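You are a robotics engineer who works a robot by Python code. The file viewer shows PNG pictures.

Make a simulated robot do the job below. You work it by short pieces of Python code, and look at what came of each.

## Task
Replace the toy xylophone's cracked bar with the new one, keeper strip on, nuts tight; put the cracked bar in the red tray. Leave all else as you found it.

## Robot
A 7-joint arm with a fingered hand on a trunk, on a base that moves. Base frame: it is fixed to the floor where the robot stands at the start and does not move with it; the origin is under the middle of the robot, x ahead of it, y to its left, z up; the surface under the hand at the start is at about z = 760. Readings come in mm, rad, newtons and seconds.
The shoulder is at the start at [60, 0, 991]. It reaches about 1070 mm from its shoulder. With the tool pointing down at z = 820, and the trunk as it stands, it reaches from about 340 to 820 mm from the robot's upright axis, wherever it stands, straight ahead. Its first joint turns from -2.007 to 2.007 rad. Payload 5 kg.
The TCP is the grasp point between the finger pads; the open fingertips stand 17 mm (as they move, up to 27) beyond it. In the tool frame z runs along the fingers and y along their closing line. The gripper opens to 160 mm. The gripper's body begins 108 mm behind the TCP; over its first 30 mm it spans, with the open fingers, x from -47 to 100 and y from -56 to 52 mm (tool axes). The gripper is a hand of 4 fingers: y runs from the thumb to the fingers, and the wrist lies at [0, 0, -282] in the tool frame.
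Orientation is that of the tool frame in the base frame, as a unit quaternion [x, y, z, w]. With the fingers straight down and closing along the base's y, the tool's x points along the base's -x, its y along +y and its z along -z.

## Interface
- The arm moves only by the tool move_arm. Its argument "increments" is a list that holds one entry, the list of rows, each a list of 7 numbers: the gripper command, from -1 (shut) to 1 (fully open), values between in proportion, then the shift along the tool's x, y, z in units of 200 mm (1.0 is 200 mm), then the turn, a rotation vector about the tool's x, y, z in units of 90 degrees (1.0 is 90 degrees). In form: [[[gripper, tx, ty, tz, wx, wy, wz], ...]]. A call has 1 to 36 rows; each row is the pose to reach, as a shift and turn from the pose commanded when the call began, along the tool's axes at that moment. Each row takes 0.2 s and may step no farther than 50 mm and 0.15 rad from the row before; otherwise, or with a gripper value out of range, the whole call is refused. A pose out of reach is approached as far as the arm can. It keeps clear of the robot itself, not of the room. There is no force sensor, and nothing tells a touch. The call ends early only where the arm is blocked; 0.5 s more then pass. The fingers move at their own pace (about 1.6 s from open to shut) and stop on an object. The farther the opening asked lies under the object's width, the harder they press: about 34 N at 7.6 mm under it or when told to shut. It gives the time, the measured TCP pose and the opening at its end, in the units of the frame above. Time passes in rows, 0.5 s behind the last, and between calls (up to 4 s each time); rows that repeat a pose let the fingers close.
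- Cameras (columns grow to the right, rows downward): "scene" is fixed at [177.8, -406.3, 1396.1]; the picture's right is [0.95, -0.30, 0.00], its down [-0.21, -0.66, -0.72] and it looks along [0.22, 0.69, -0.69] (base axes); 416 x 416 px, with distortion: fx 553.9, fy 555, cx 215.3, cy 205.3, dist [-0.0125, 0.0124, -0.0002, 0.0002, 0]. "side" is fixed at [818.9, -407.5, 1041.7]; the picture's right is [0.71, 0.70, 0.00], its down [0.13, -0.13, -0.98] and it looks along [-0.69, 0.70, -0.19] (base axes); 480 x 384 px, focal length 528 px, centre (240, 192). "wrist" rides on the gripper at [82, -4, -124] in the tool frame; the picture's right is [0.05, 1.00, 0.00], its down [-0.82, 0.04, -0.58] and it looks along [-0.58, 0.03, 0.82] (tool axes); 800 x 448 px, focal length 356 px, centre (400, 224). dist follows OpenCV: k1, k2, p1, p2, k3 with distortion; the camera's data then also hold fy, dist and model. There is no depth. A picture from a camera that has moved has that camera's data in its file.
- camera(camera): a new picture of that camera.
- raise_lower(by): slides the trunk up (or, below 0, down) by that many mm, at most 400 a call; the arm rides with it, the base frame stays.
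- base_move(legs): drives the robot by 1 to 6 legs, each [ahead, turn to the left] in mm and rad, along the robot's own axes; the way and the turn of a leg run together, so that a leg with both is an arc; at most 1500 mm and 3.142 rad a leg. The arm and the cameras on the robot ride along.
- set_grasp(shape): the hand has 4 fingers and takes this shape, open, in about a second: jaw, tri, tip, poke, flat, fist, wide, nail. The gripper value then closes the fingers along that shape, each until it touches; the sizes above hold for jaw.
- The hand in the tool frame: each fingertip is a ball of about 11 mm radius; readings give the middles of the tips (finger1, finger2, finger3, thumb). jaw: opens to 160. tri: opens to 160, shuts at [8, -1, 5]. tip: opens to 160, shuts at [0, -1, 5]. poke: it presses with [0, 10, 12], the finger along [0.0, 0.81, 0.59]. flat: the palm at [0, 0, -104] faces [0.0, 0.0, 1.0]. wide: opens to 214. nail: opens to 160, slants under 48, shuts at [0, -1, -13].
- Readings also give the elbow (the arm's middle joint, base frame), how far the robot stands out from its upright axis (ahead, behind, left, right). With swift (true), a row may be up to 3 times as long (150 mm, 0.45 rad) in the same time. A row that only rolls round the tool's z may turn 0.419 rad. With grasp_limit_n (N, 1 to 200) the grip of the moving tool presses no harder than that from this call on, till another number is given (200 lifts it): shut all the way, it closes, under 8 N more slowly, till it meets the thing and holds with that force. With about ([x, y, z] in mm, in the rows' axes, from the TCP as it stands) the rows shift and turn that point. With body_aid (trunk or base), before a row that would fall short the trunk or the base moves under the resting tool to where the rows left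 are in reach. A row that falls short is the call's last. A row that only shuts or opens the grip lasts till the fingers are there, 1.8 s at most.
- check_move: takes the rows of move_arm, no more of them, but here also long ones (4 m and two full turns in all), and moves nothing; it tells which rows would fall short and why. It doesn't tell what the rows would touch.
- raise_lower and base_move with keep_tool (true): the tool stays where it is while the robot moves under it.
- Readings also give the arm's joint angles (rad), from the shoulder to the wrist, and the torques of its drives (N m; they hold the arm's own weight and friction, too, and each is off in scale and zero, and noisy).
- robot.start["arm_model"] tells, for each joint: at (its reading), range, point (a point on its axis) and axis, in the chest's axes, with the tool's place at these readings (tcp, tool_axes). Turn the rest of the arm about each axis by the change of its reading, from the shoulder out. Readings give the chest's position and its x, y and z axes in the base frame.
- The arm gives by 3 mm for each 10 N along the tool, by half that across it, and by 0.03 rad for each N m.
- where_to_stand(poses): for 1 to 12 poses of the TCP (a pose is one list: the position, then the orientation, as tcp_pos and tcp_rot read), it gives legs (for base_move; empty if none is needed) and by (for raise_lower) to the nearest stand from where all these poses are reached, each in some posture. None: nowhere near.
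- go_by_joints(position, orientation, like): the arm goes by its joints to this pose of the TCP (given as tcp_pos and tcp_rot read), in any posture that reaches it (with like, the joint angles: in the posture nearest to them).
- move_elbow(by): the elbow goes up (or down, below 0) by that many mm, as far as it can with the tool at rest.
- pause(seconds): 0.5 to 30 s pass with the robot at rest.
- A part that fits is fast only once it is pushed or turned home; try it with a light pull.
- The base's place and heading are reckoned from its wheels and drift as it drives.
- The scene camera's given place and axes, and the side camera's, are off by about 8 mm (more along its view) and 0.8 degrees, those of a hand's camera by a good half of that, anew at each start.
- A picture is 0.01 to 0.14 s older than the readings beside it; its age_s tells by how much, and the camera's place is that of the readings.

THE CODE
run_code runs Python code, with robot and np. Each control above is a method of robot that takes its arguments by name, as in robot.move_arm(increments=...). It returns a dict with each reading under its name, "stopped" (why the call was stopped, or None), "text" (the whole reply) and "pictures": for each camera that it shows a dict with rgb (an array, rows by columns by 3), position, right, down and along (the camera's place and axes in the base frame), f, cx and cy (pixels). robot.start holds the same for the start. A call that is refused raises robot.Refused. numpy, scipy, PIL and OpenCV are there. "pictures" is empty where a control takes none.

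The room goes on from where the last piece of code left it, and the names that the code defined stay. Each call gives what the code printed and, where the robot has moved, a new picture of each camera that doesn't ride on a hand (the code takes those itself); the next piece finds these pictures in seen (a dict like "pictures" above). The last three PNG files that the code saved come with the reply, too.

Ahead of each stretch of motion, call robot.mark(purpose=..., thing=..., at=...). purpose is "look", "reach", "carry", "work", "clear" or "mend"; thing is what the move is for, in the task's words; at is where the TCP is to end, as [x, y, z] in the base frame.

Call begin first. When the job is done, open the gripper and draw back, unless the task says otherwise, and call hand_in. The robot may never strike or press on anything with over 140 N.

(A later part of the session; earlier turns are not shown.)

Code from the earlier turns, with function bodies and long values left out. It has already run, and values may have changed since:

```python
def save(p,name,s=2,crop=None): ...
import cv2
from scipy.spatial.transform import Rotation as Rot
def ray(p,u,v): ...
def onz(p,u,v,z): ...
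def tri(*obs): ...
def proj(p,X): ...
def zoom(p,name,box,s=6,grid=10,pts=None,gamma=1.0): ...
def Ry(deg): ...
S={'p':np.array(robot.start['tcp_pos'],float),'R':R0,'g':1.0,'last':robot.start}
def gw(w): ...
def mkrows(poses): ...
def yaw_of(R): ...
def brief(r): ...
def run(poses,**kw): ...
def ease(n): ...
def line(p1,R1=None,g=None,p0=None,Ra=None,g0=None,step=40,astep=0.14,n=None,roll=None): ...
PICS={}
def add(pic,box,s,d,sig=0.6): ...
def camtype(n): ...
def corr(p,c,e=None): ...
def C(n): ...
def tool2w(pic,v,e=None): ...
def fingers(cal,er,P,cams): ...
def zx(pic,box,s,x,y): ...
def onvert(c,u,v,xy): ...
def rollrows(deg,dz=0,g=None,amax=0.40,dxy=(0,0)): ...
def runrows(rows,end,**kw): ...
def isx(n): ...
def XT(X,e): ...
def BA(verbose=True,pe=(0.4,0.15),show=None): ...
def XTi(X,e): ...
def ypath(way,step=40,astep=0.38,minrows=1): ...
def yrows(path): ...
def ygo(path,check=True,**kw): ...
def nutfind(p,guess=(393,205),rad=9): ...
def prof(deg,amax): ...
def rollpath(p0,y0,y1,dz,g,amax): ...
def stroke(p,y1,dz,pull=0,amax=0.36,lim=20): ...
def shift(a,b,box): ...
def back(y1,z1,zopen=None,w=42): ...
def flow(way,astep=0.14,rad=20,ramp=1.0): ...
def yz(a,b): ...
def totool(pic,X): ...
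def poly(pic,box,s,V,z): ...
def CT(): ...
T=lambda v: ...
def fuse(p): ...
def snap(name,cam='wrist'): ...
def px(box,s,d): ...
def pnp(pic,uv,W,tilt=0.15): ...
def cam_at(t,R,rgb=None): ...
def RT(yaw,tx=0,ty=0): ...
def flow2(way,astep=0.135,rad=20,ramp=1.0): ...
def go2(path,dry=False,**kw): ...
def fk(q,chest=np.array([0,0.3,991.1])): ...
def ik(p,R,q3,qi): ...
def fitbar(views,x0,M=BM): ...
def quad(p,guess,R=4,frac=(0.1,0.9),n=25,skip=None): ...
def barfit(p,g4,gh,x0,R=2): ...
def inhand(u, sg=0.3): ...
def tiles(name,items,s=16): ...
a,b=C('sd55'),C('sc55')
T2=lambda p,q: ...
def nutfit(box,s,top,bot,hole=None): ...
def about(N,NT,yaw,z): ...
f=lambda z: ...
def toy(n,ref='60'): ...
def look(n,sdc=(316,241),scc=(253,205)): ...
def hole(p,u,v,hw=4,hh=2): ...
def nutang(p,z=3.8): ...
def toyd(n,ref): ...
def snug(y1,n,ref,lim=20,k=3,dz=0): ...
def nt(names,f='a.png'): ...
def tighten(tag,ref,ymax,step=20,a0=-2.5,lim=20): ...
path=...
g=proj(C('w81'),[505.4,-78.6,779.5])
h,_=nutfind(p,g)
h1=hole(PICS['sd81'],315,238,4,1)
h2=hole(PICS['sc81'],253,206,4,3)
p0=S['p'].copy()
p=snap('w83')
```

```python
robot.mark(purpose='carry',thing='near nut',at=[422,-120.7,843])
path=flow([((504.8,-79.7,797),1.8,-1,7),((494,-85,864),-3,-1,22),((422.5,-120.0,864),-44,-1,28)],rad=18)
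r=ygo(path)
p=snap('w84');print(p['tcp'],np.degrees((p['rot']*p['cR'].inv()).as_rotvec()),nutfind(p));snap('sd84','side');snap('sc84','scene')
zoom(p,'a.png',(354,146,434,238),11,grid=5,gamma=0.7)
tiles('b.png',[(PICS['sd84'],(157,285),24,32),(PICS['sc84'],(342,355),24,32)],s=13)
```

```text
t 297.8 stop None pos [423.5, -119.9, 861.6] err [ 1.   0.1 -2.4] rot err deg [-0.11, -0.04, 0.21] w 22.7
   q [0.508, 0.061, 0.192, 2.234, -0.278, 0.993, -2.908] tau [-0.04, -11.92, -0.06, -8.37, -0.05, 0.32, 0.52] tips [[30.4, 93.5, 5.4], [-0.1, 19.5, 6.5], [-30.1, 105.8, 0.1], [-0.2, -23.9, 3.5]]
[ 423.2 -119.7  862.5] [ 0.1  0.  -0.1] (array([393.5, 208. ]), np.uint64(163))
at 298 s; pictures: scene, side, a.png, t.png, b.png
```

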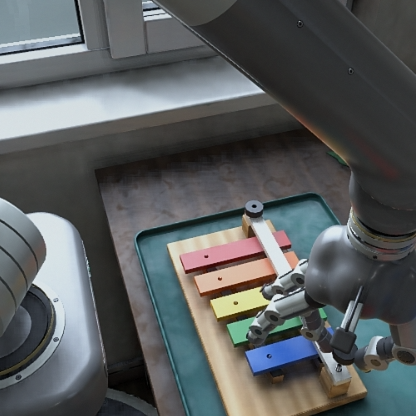

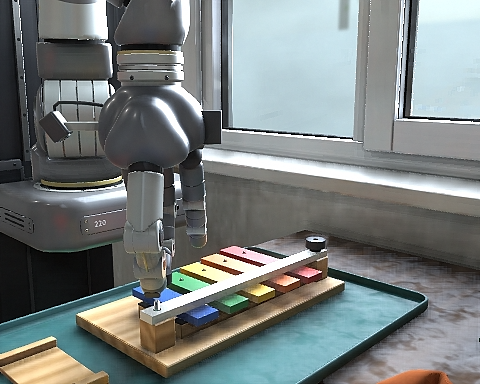

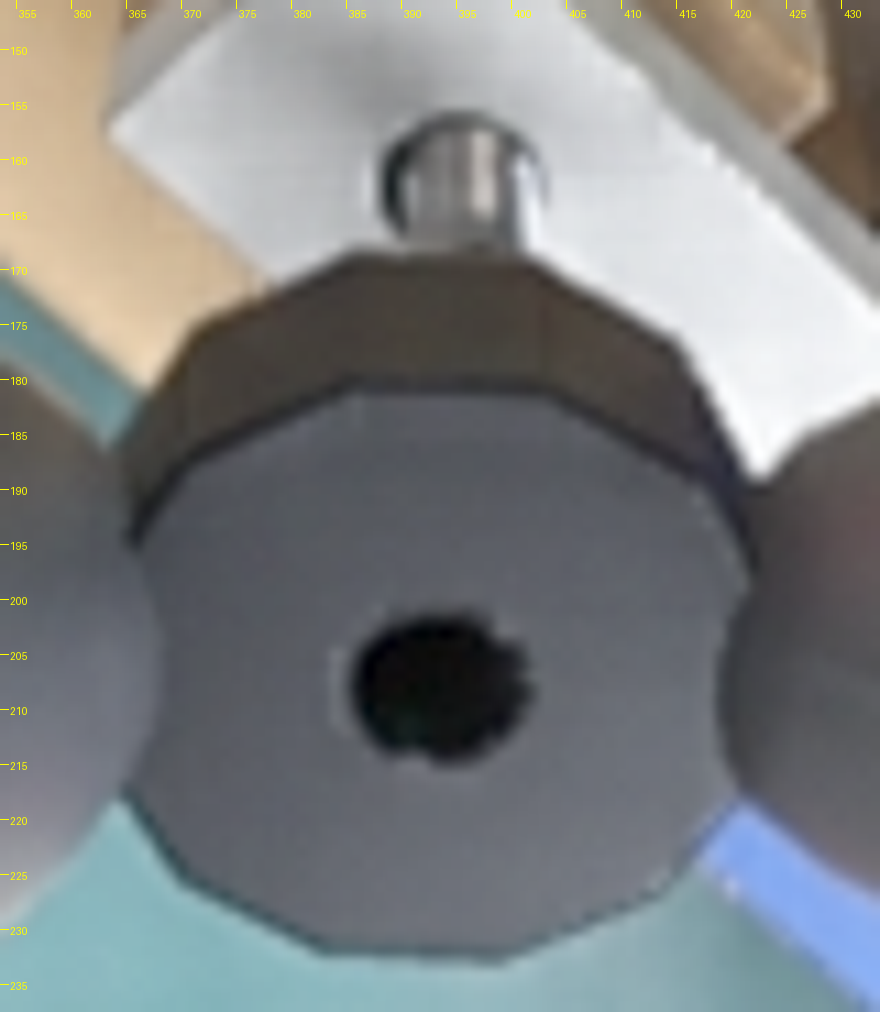

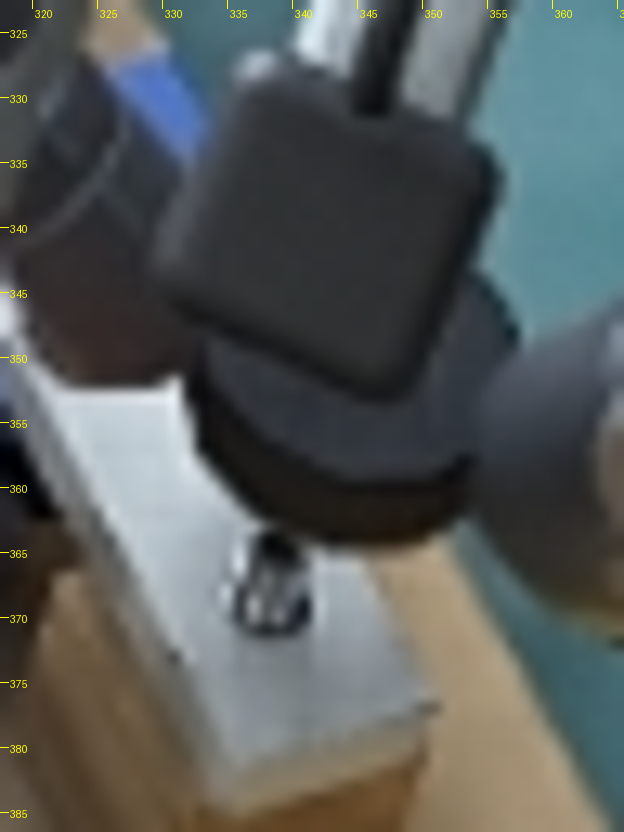

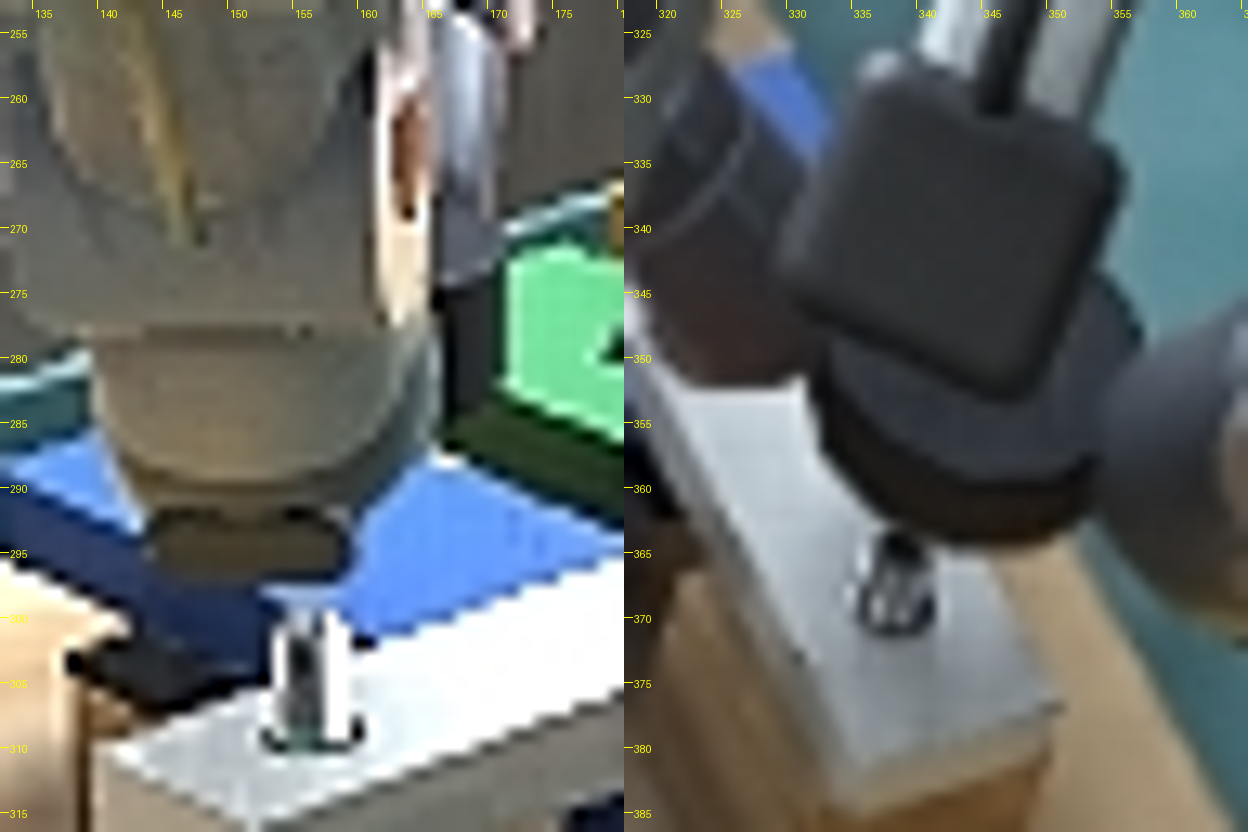

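```python
box=(354,146,434,238)
x=nutfit(box,11,{0:(543,393),1:(700,487),-1:(352,388),-2:(190,467),4:(665,897),5:(503,963),6:(322,952),7:(182,882)},{-1:(352,252),0:(535,260),-2:(203,327),1:(682,345)},(441,686))
c=C('w84')
st=onz(*zx('w84',box,11,464,187),819.3);print('stud',st,'nut',p['tcp']+p['rot'].apply(x[:3]),'nut bottom',p['tcp']+p['rot'].apply(x[:3]+Rot.from_rotvec(np.radians(x[3:])).apply([0,0,16])))
print('ring top/left/right',[onz(*zx('w84',box,11,*q),819.3) for q in [(464,112),(379,187),(549,187)]])
```

```text
nut in tool [-0.58, -0.5, 2.66, 1.23, 0.94, 0.36] rms 0.33
stud [ 421.8 -120.3  819.3] nut [ 424.  -119.7  859.8] nut bottom [ 424.  -120.1  843.8]
ring top/left/right [array([ 419.2, -123.1,  819.3]), array([ 424.7, -123.1,  819.3]), array([ 418.9, -117.6,  819.3])]
at 298 s; pictures: none, as the robot has not moved
```

```python
NT=np.array([-0.5,-0.5,0]);N=np.array([421.1,-120.4,0])
t=about(N,NT,-44,852.0);print(t)
r=ygo([(t+[0.5,0,6],-44,-1),(t+[0,0,2],-44,-1),(t,-44,-1)])
p=snap('w85');snap('sd85','side');snap('sc85','scene')
print(p['tcp'],np.degrees((p['rot']*p['cR'].inv()).as_rotvec()),nutfind(p))
zoom(PICS['w84'],'a.png',(330,110,470,200),8,grid=10,gamma=0.8)
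zoom(p,'b.png',(330,110,470,200),8,grid=10,gamma=0.8)
```

```text
[ 420.4 -120.4  852. ]
t 298.8 stop None pos [421.0, -120.8, 851.0] err [ 0.6 -0.4 -1. ] rot err deg [-0.36, -0.02, -0.16] w 22.7
   q [0.51, 0.073, 0.19, 2.253, -0.271, 0.956, -2.902] tau [0.84, -11.92, 0.17, -8.22, 0.0, 0.33, 0.48] tips [[30.4, 93.5, 5.4], [-0.1, 19.5, 6.5], [-30.1, 105.8, 0.1], [-0.2, -23.9, 3.5]]
[ 421.  -120.7  851.4] [0.2 0.1 0.1] (array([393.5, 208. ]), np.uint64(166))
at 299 s; pictures: scene, side, a.png, b.png
```

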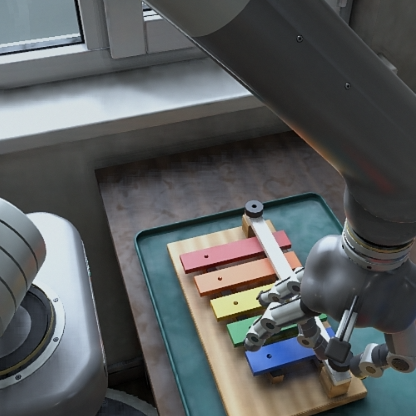

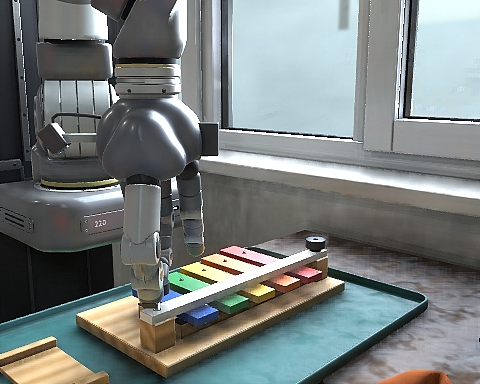

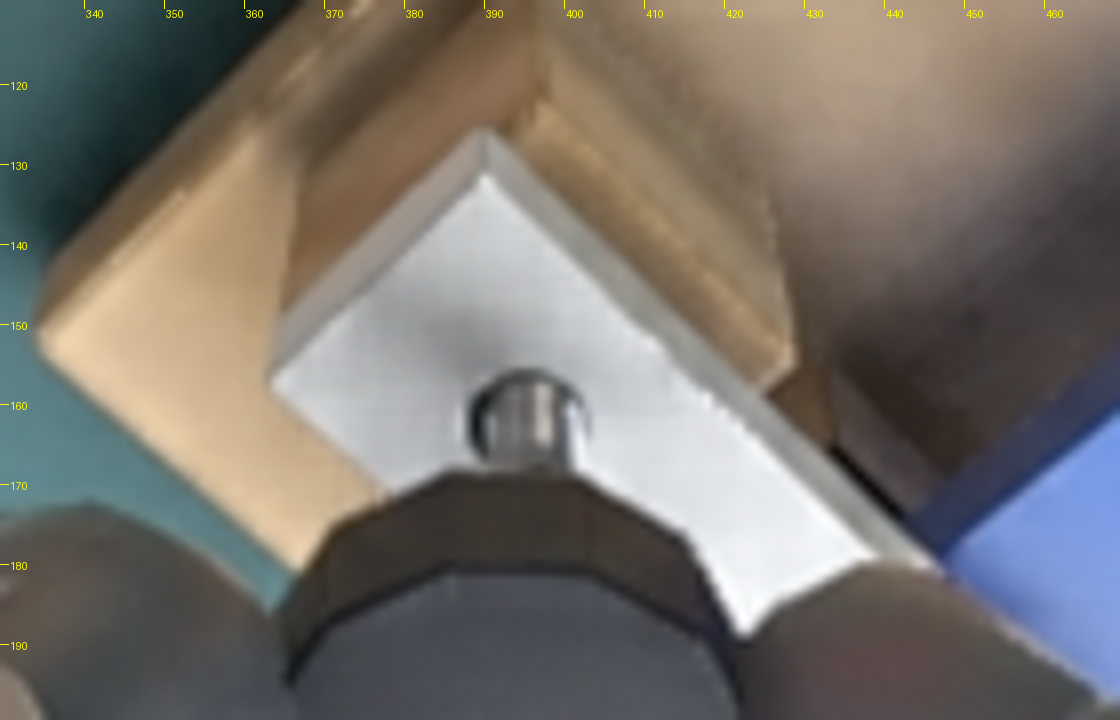

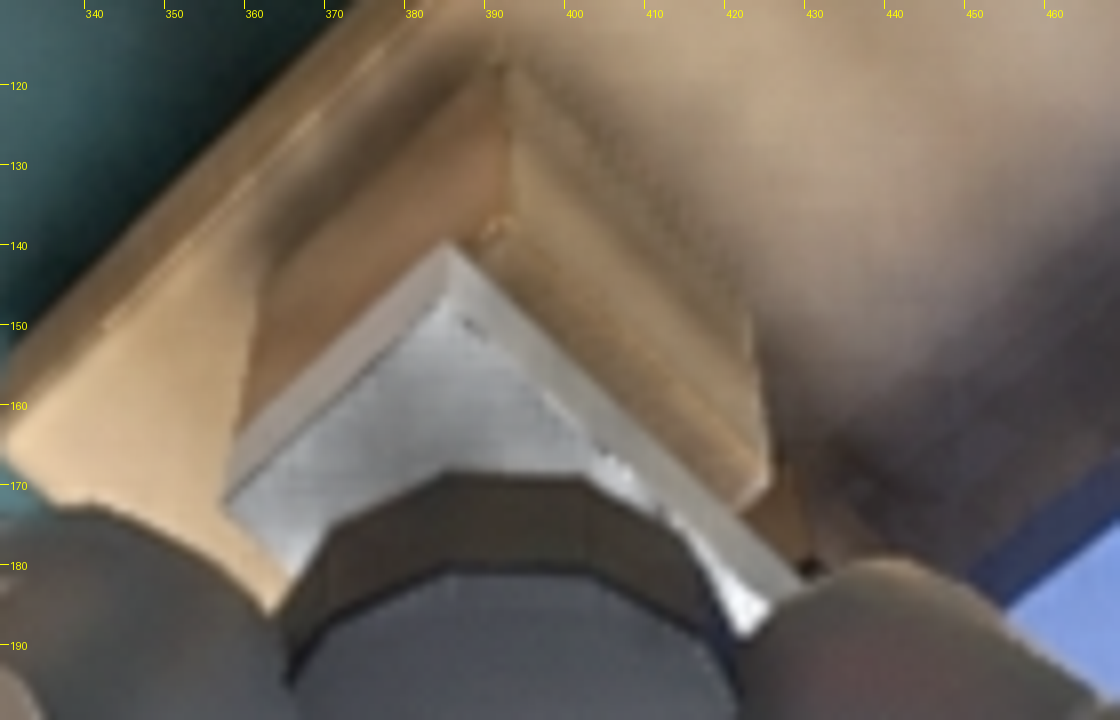

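```python
box=(330,110,470,200)
A=np.array([onz(*zx('w84',box,8,*q),819.3) for q in [(486,172),(270,382)]]);B=np.array([onz(*zx('w85',box,8,*q),819.3) for q in [(450,293),(222,503)]])
print(A,B,(B-A).mean(0))
nb=p['tcp']+p['rot'].apply(x[:3]+Rot.from_rotvec(np.radians(x[3:])*0.5).apply([0,0,16]))
print('stud',st+(B-A).mean(0),'nut bottom',nb)
```

```text
[[ 412.1 -134.4  819.3]
 [ 431.9 -133.9  819.3]] [[ 413.5 -134.4  819.3]
 [ 433.3 -134.2  819.3]] [ 1.4 -0.2  0. ]
stud [ 423.2 -120.5  819.3] nut bottom [ 421.7 -120.8  832.8]
at 299 s; pictures: none, as the robot has not moved
```

```python
g0=cv2.cvtColor(PICS['w84']['rgb'].astype(np.uint8),cv2.COLOR_RGB2GRAY);g1=cv2.cvtColor(PICS['w85']['rgb'].astype(np.uint8),cv2.COLOR_RGB2GRAY)
zoom(PICS['w84'],'a.png',(0,0,800,448),1.6,grid=50)
zoom(PICS['w85'],'b.png',(0,0,800,448),1.6,grid=50)
tiles('c.png',[(PICS['sd85'],(157,295),24,24),(PICS['sc85'],(342,360),24,24)],s=13)
s1=shift(PICS['sd84'],PICS['sd85'],(128,232,166,280));s2=shift(PICS['sc84'],PICS['sc85'],(366,340,395,366));print(s1,s2)
X=np.array([449,-147,880.]);u1=proj(a,X);u2=proj(b,X);print(u1,u2,T2(u1+s1[0],u2+s2[0])[0]-X)
```

```text
([-3.0, 11.25], 0.88) ([-5.0, 7.25], 0.99)
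[148.9 263.8] [380.9 353.8] [ -3.8  -0.9 -11.4]
at 299 s; pictures: b.png, t.png, c.png
```

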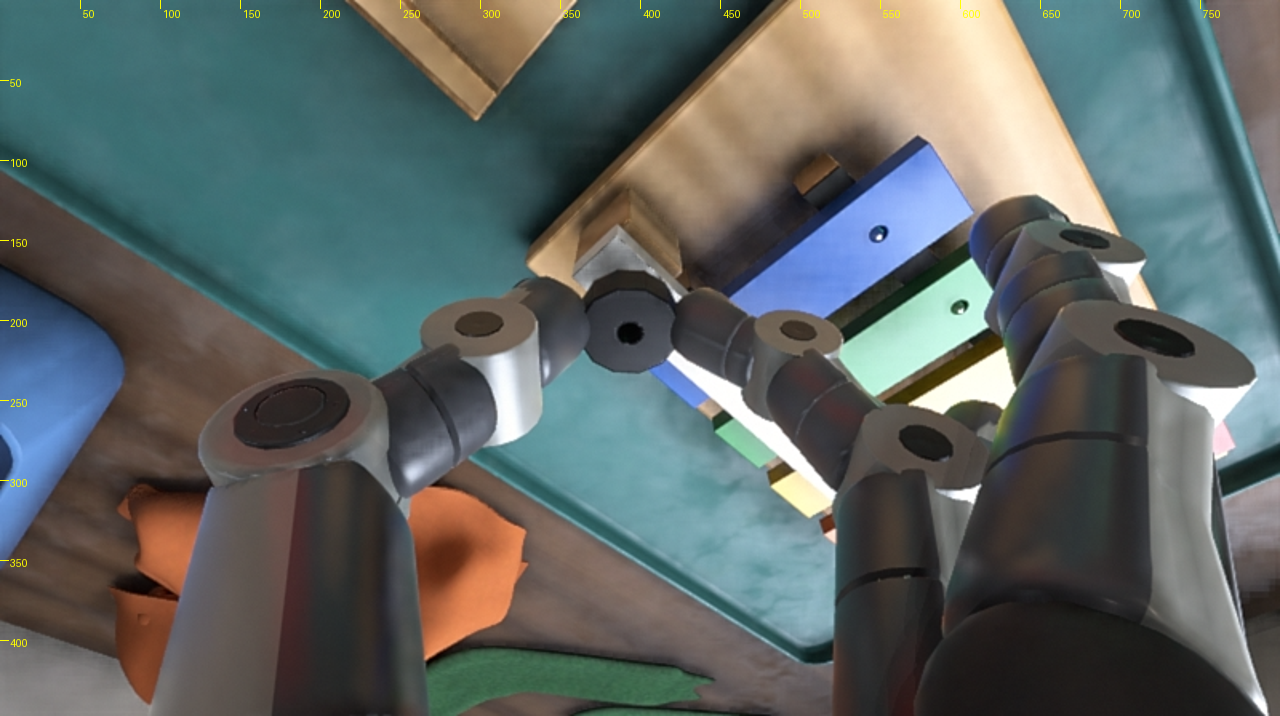

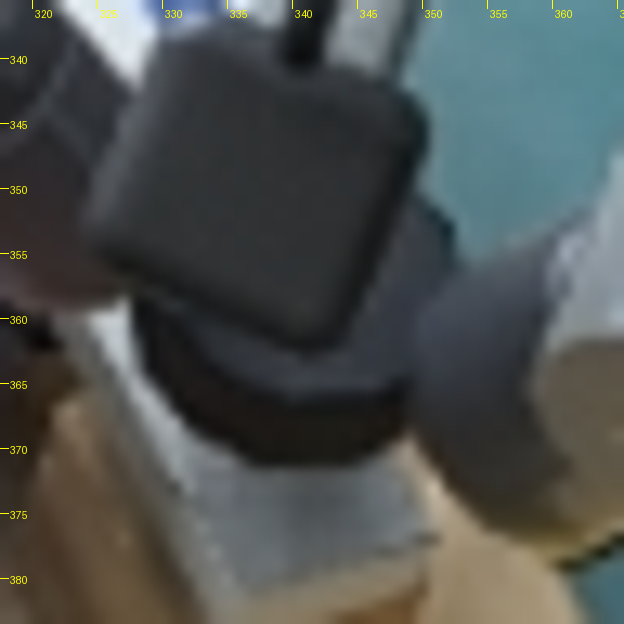

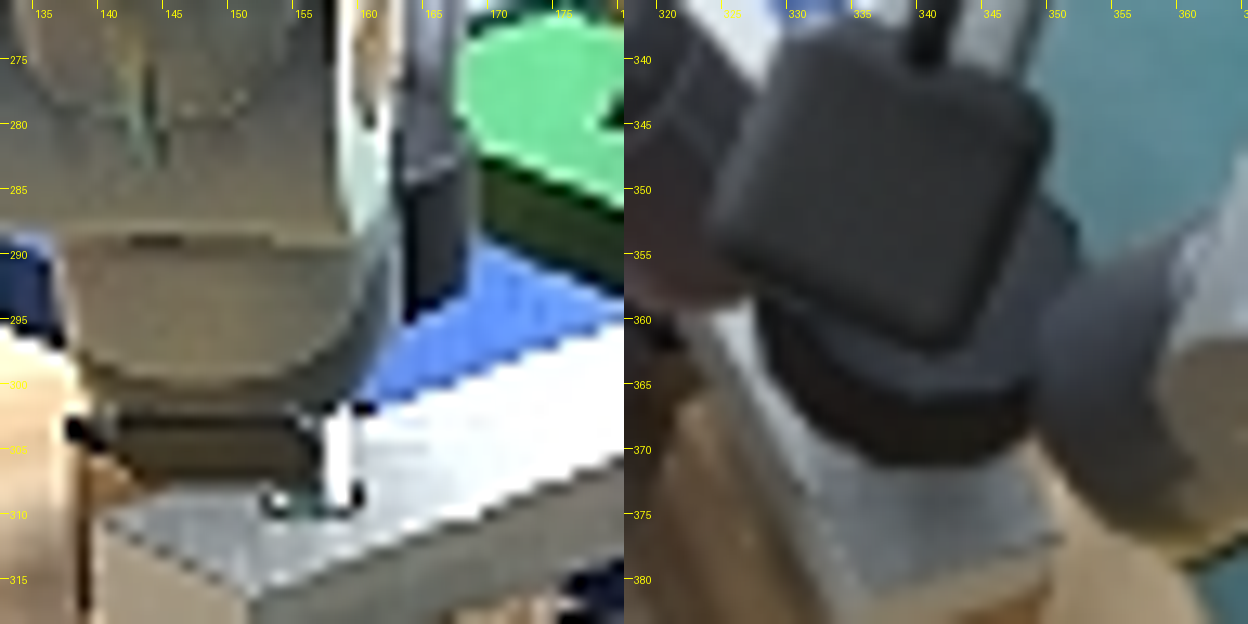

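```python
print(proj(b,[422,-120.6,846]),proj(b,[420.5,-121,846]))
N=np.array([422.2,-120.0,0])
f=lambda z:(about(N,NT,-44,z),-44,-1)
r=ygo([f(851.6),f(850.5)])
p=snap('w86');snap('sd86','side');snap('sc86','scene')
print(p['tcp'])
s1=shift(PICS['sd84'],PICS['sd86'],(128,232,166,280));s2=shift(PICS['sc84'],PICS['sc86'],(366,340,395,366));print(s1,s2,T2(u1+s1[0],u2+s2[0])[0]-X)
zoom(p,'b.png',(330,110,470,200),8,grid=10,gamma=0.8)
```

```text
[341.4 356.6] [340.3 357.2]
t 299.4 stop None pos [420.7, -120.2, 848.7] err [-0.8 -0.2 -1.8] rot err deg [-0.36, -0.02, -0.16] w 22.7
   q [0.508, 0.08, 0.19, 2.251, -0.271, 0.951, -2.896] tau [0.45, -12.27, -0.02, -7.69, 0.06, 0.15, 0.54] tips [[30.4, 93.5, 5.4], [-0.1, 19.5, 6.5], [-30.1, 105.8, 0.1], [-0.2, -23.9, 3.5]]
[ 421.4 -119.9  849.3]
([-1.25, 13.25], 0.83) ([-4.0, 7.0], 0.99) [ -1.9  -0.3 -13. ]
at 299 s; pictures: scene, side, b.png
```

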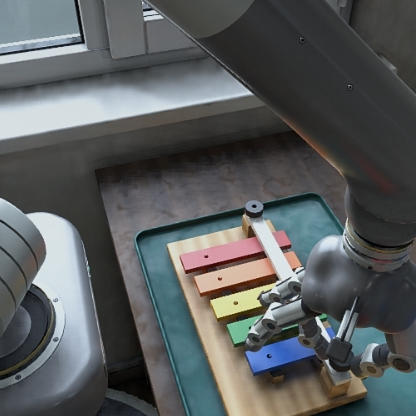

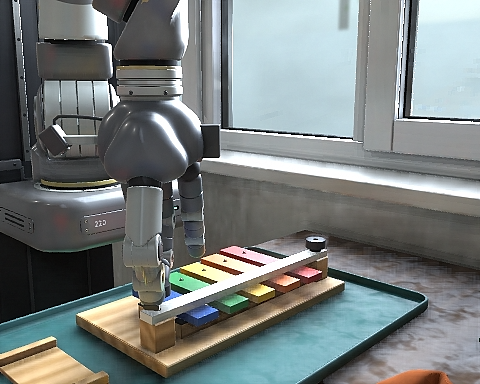

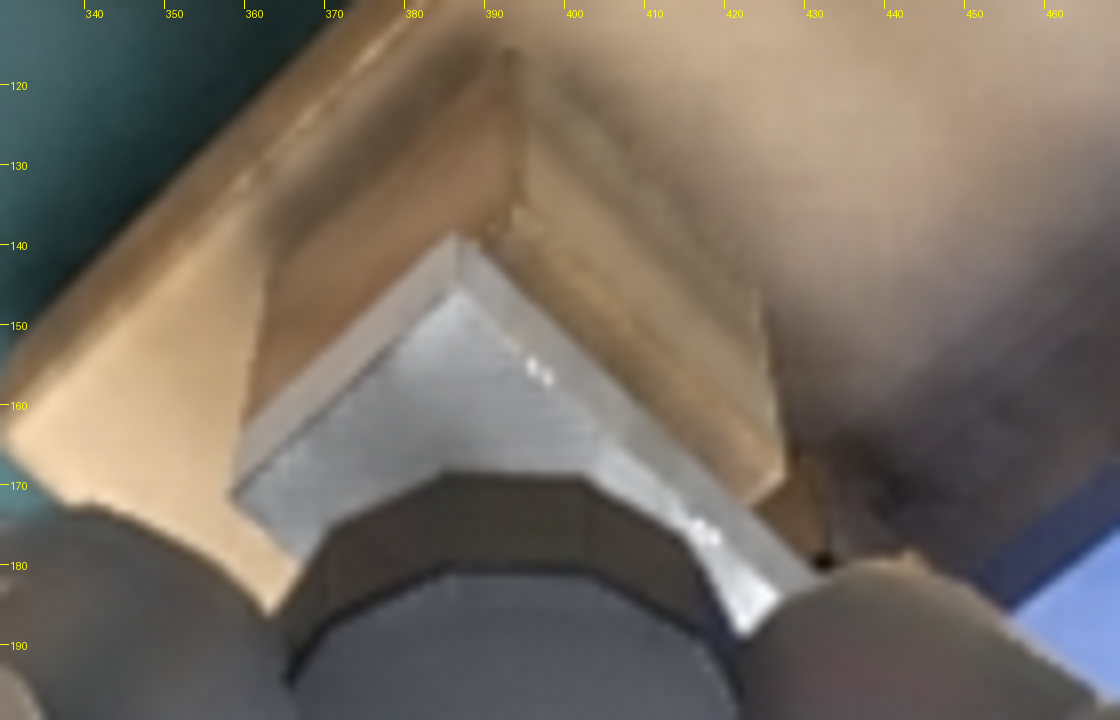

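```python
N=np.array([422.0,-120.0,0])
f=lambda z:(about(N,NT,-44,z),-44,-1)
r=ygo([f(848),f(845.3),f(842.8)])
p=snap('w87');snap('sd87','side');snap('sc87','scene')
print(p['tcp'],nutfind(p),nutang(p),toyd('87','84'))
s1=shift(PICS['sd84'],PICS['sd87'],(128,232,166,280));s2=shift(PICS['sc84'],PICS['sc87'],(366,340,395,366))
s1=shift(PICS['sd86'],PICS['sd87'],(127,245,165,293));s2=shift(PICS['sc86'],PICS['sc87'],(362,347,391,373));print(s1,s2,T2(u1+s1[0],u2+s2[0])[0]-X)
zoom(p,'a.png',(300,120,490,260),6,grid=10,gamma=0.8)
```

```text
t 300.3 stop None pos [420.4, -121.7, 842.4] err [-0.9 -1.7 -0.4] rot err deg [-0.36, -0.02, 0.06] w 22.2
   q [0.504, 0.094, 0.19, 2.258, -0.267, 0.927, -2.883] tau [-0.77, -11.87, 1.09, -7.8, 0.45, 0.33, 0.55] tips [[30.4, 93.5, 5.4], [-0.1, 19.5, 6.5], [-30.1, 105.8, 0.1], [0.7, -24.7, 3.8]]
[ 420.9 -120.7  841.9] (array([393. , 207.5]), np.uint64(166)) (np.float64(0.8), [-1.3, -0.7]) ([[0.0, 0.0], [0.5, 0.0], [0.0, -0.25]], 0.5)
([0.25, 7.25], 0.64) ([-1.5, 3.75], 0.99) [-0.1 -0.  -7.1]
at 300 s; pictures: scene, side, a.png
```

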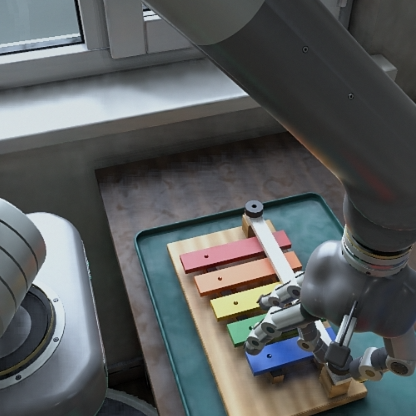

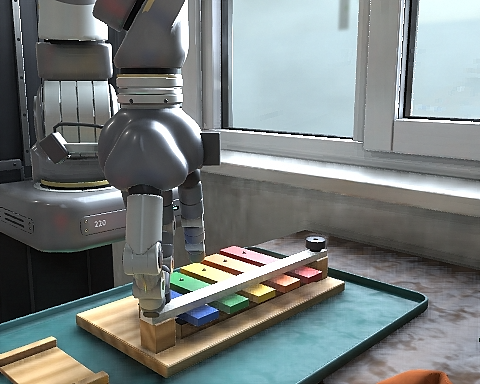

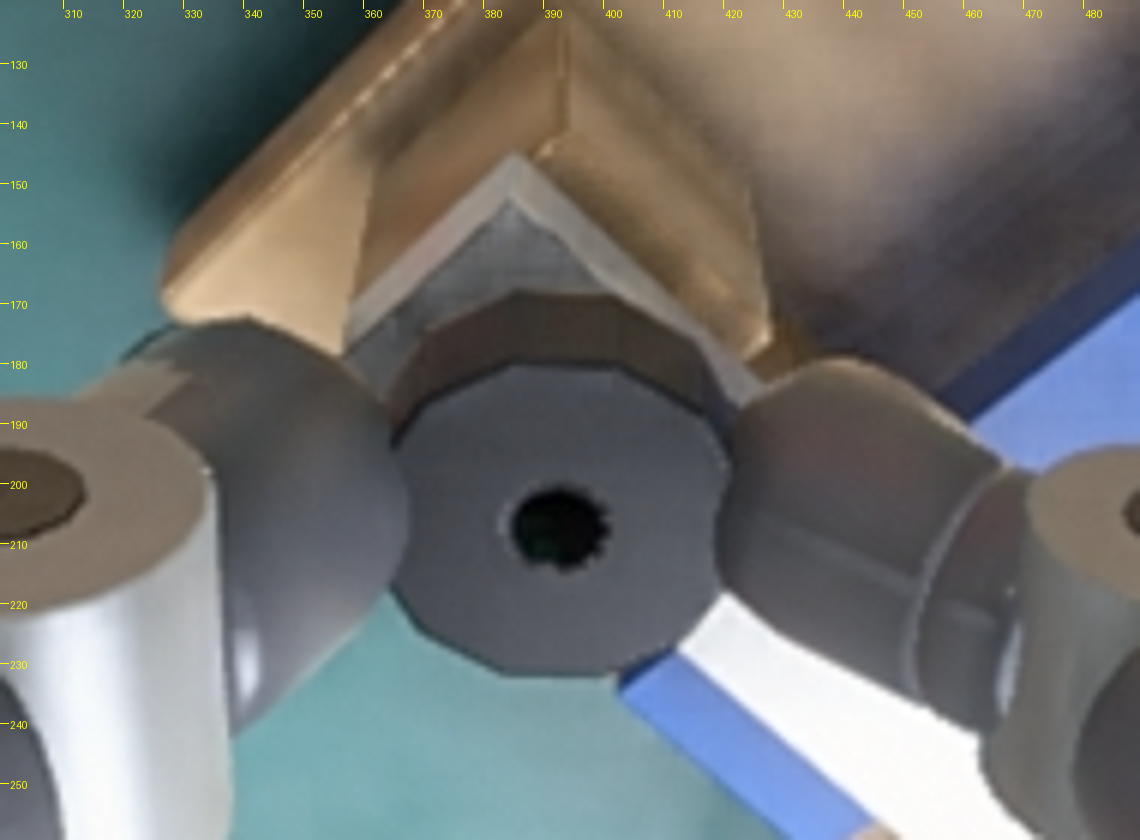

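```python
robot.mark(purpose='work',thing='near nut',at=[421.8,-120.2,841.4])
N0=N.copy();N1=np.array([421.8,-120.3,0])
path=[(about(N0+(N1-N0)*min(1,3*s),NT,-44+330*s,842.8-0.4*min(1,s*6)-1.0*s),-44+330*s,-1.0) for s in prof(330,0.3)]
r=ygo(path,swift=True,grasp_limit_n=20)
p=snap('w88');snap('sd88','side');snap('sc88','scene')
print(p['tcp'],nutfind(p),nutang(p),toyd('88','84'))
zoom(p,'a.png',(300,120,490,260),6,grid=10,gamma=0.8)
tiles('b.png',[(PICS['sd88'],(157,300),24,22),(PICS['sc88'],(340,362),24,22)],s=13)
```

```text
t 304.9 stop None pos [420.8, -121.0, 841.7] err [-0.4 -0.4  0.3] rot err deg [0.23, -0.11, 0.1] w 22.4
   q [0.112, 0.091, -0.22, 2.265, -0.211, 0.913, 2.829] tau [0.31, -11.86, -0.32, -8.02, 0.17, -0.02, 0.47] tips [[30.4, 93.5, 5.4], [-0.1, 19.5, 6.5], [-30.1, 105.8, 0.1], [0.7, -24.7, 3.8]]
[ 421.3 -120.4  841.1] (array([393., 208.]), np.uint64(172)) (np.float64(-0.5), [-1.4, -0.4]) ([[0.0, 0.0], [0.5, 0.0], [-1.0, -2.75]], 2.75)
at 305 s; pictures: scene, side, a.png, t.png, b.png
```

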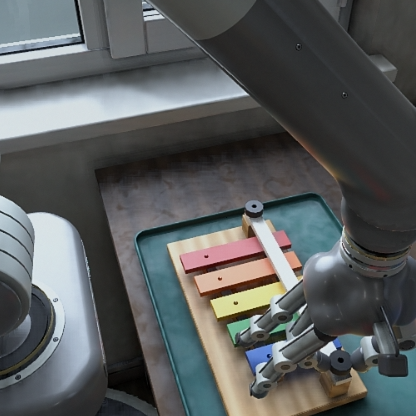

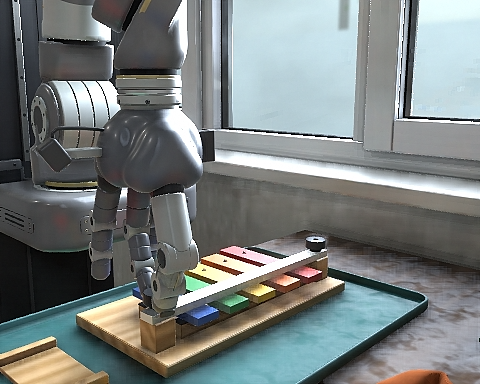

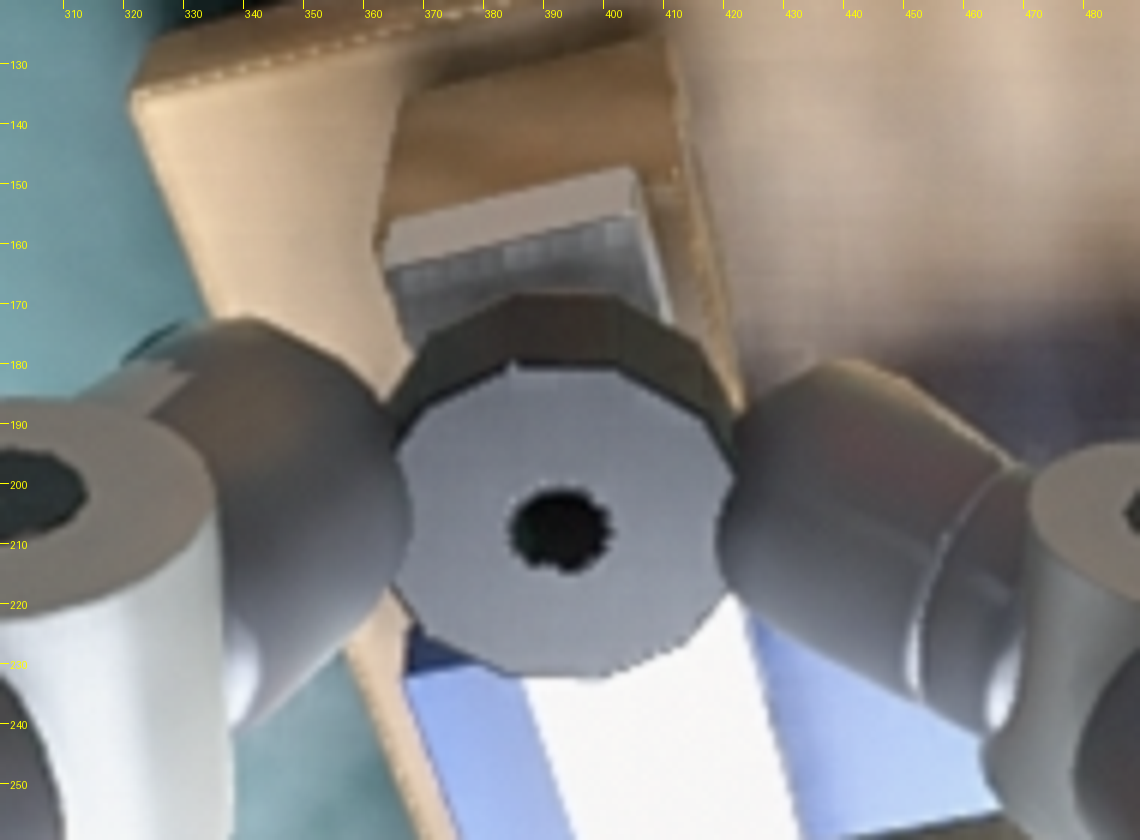

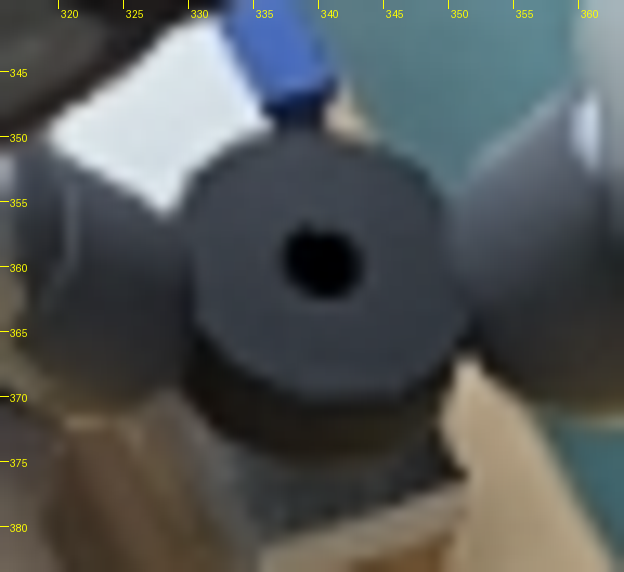

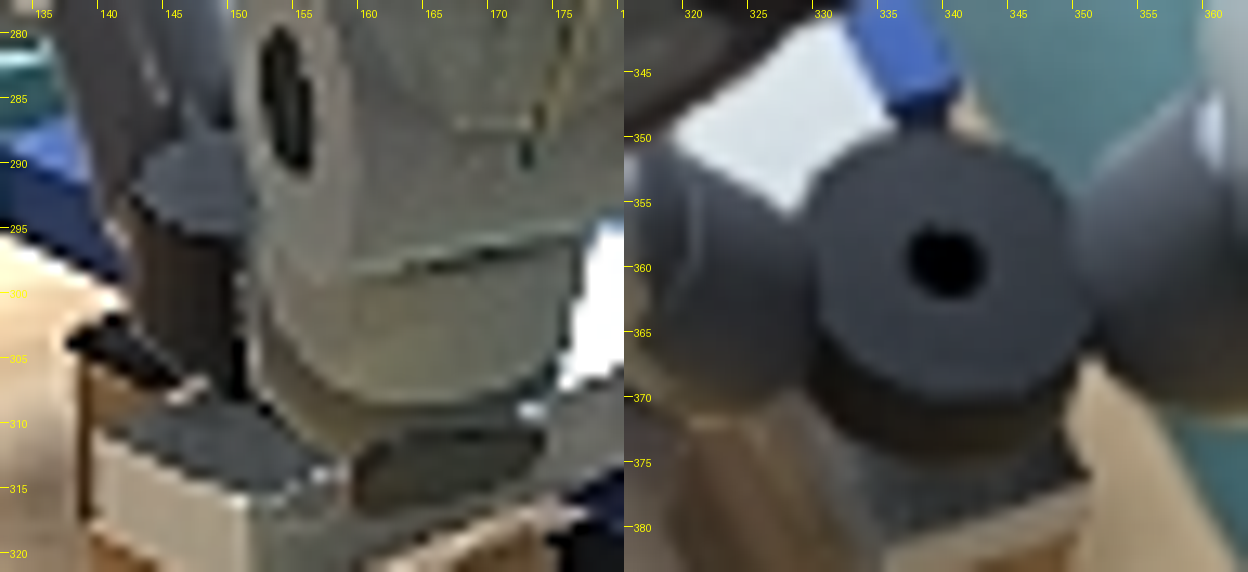

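```python
print(onvert(b,340.3,359.8,(422.3,-120.5)))
PN=np.array([421.8,-120.3,841.6])
p0=S['p'].copy()
path=[(p0,286,gw(42)),(PN,282,gw(42))]+rollpath(PN,282,-44,0,gw(42),0.41)
r=ygo(path)
def toyd(n,ref):
    s=[shift(PICS['sd'+ref],PICS['sd'+n],(72,300,105,340))[0],shift(PICS['sd'+ref],PICS['sd'+n],(150,350,200,367))[0],shift(PICS['sc'+ref],PICS['sc'+n],(162,238,195,270))[0]]
    return s,float(np.abs(s).max())
def lookN(n,ref='84'):
    p=snap('w'+n);snap('sd'+n,'side');snap('sc'+n,'scene')
    print(p['tcp'],nutfind(p),nutang(p),toyd(n,ref))
    zoom(p,'a.png',(300,120,490,260),5,grid=10,gamma=0.8,pts=[(393.5,206)])
    tiles('b.png',[(PICS['sd'+n],(157,300),24,22),(PICS['sc'+n],(340,362),24,22)],s=13)
    return p
p=lookN('89')
```

```text
[ 422.1 -120.3  838.7]
t 309.8 stop None pos [422.0, -121.0, 840.8] err [ 0.2 -0.7 -0.8] rot err deg [0.0, 0.0, -0.31] w 41.2
   q [0.435, 0.096, 0.117, 2.262, -0.255, 0.916, -2.894] tau [0.19, -12.08, 0.07, -7.87, -0.06, 0.14, 0.57] tips [[29.9, 123.2, -12.4], [-0.3, 32.1, 6.2], [-30.7, 123.8, -12.9], [0.4, -34.0, 3.7]]
[ 422.1 -120.8  840.7] (array([394.5, 208.5]), np.uint64(161)) (np.float64(-0.2), [-1.9, -0.1]) ([[0.0, 0.0], [0.5, 0.0], [0.0, 0.0]], 0.5)
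at 310 s; pictures: scene, side, a.png, t.png, b.png
```

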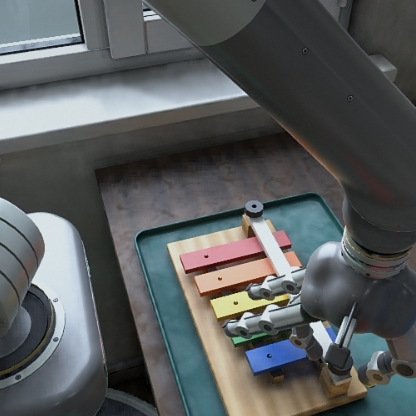

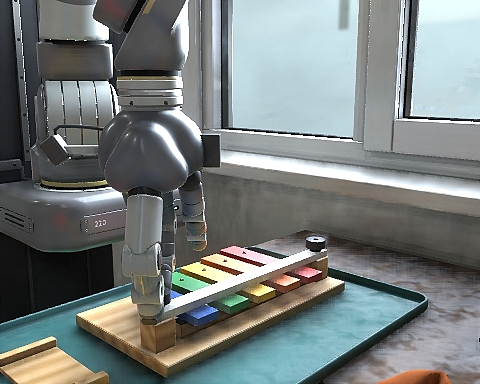

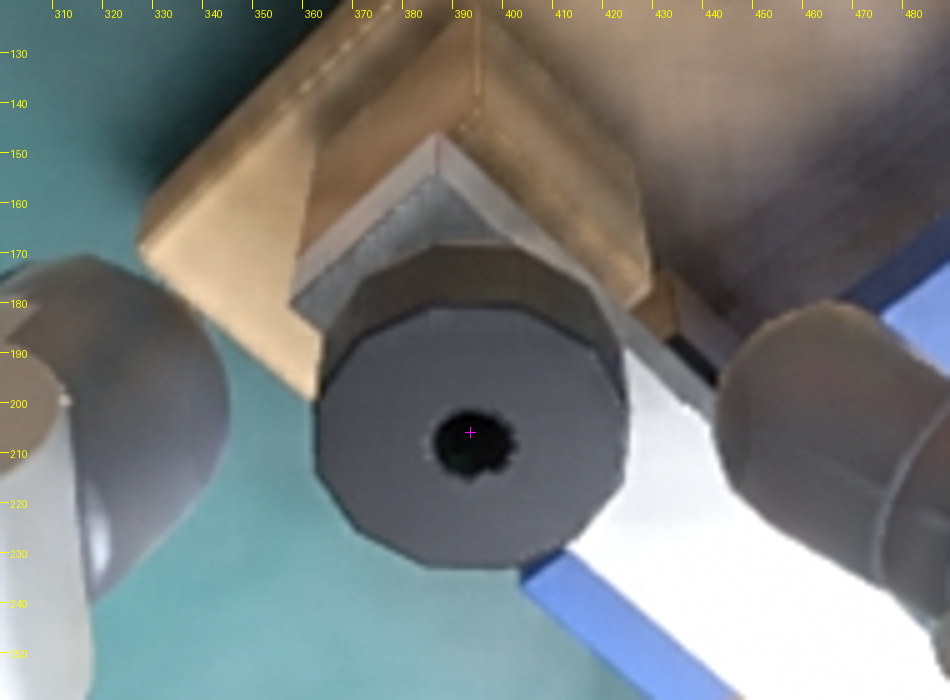

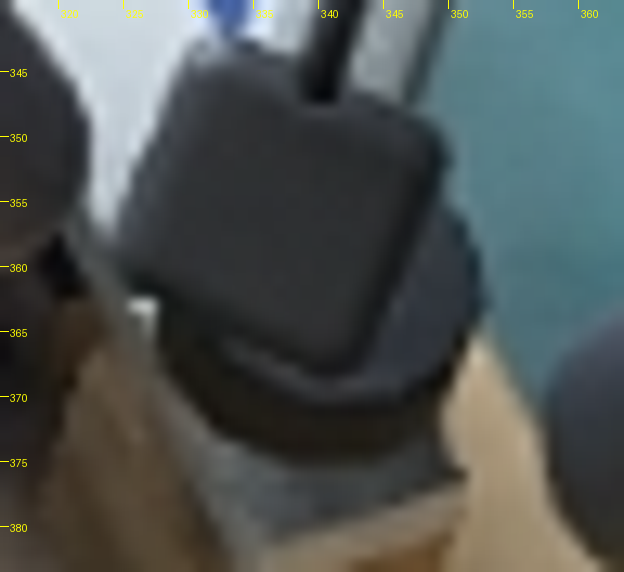

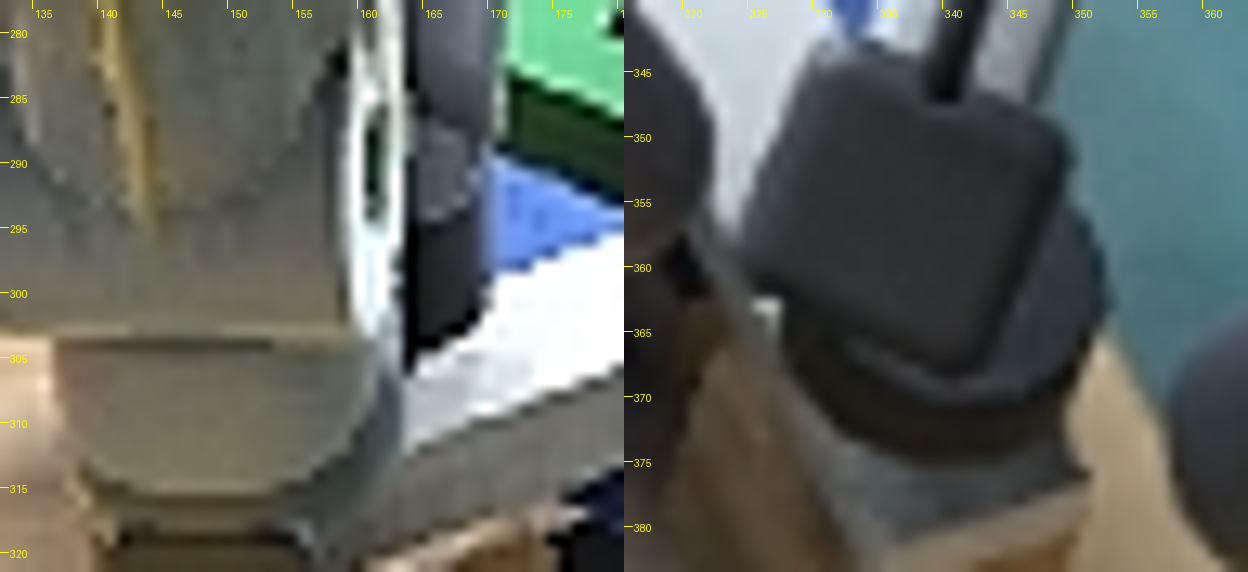

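```python
r=stroke(S['p'],286,-0.6)
p=lookN('90a');h=hole(PICS['sc90a'],340,360,5,4);print(h,onvert(b,*h,(422.3,-120.5)),onvert(b,*hole(PICS['sc88'],340,360,5,4),(422.3,-120.5)))
assert toyd('90a','84')[1]<3 and abs(nutfind(p)[0][1]-207)<4
r=back(-44,841.3)
p=lookN('90')
```

```text
t 315.2 stop None pos [421.7, -120.8, 840.3] err [-0.1 -0.5 -0.7] rot err deg [-0.3, 0.21, -0.15] w 22.8
   q [0.148, 0.099, -0.176, 2.262, -0.22, 0.916, 2.836] tau [0.36, -14.57, -0.45, -9.48, -0.16, 0.19, 0.48] tips [[29.5, 102.3, 2.5], [0.0, 20.5, 5.8], [-29.7, 96.1, 3.7], [0.0, -23.9, 2.5]]
[ 422.2 -120.   840.1] (array([393. , 208.5]), np.uint64(174)) (np.float64(-0.8), [-1.9, -0.3]) ([[0.25, 0.0], [0.25, -0.25], [0.0, 0.0]], 0.25)
[340.1 360. ] [ 422.  -120.2  838.3] [ 422.1 -120.3  838.6]
t 320.5 stop None pos [423.3, -119.7, 840.4] err [ 1.5  0.6 -0.9] rot err deg [0.04, -0.11, 0.06] w 40.4
   q [0.464, 0.093, 0.15, 2.264, -0.26, 0.915, -2.88] tau [0.32, -12.6, 0.01, -7.64, 0.01, 0.24, 0.55] tips [[30.7, 121.6, -13.0], [-0.3, 31.4, 7.6], [-30.5, 125.2, -15.3], [0.2, -34.7, 4.0]]
[ 422.6 -120.   840.7] (array([393.5, 204.5]), np.uint64(162)) (np.float64(-1.4), [0.4, -0.3]) ([[0.25, 0.0], [0.5, 0.0], [0.0, 0.0]], 0.5)
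at 321 s; pictures: scene, side, a.png, t.png, b.png
```

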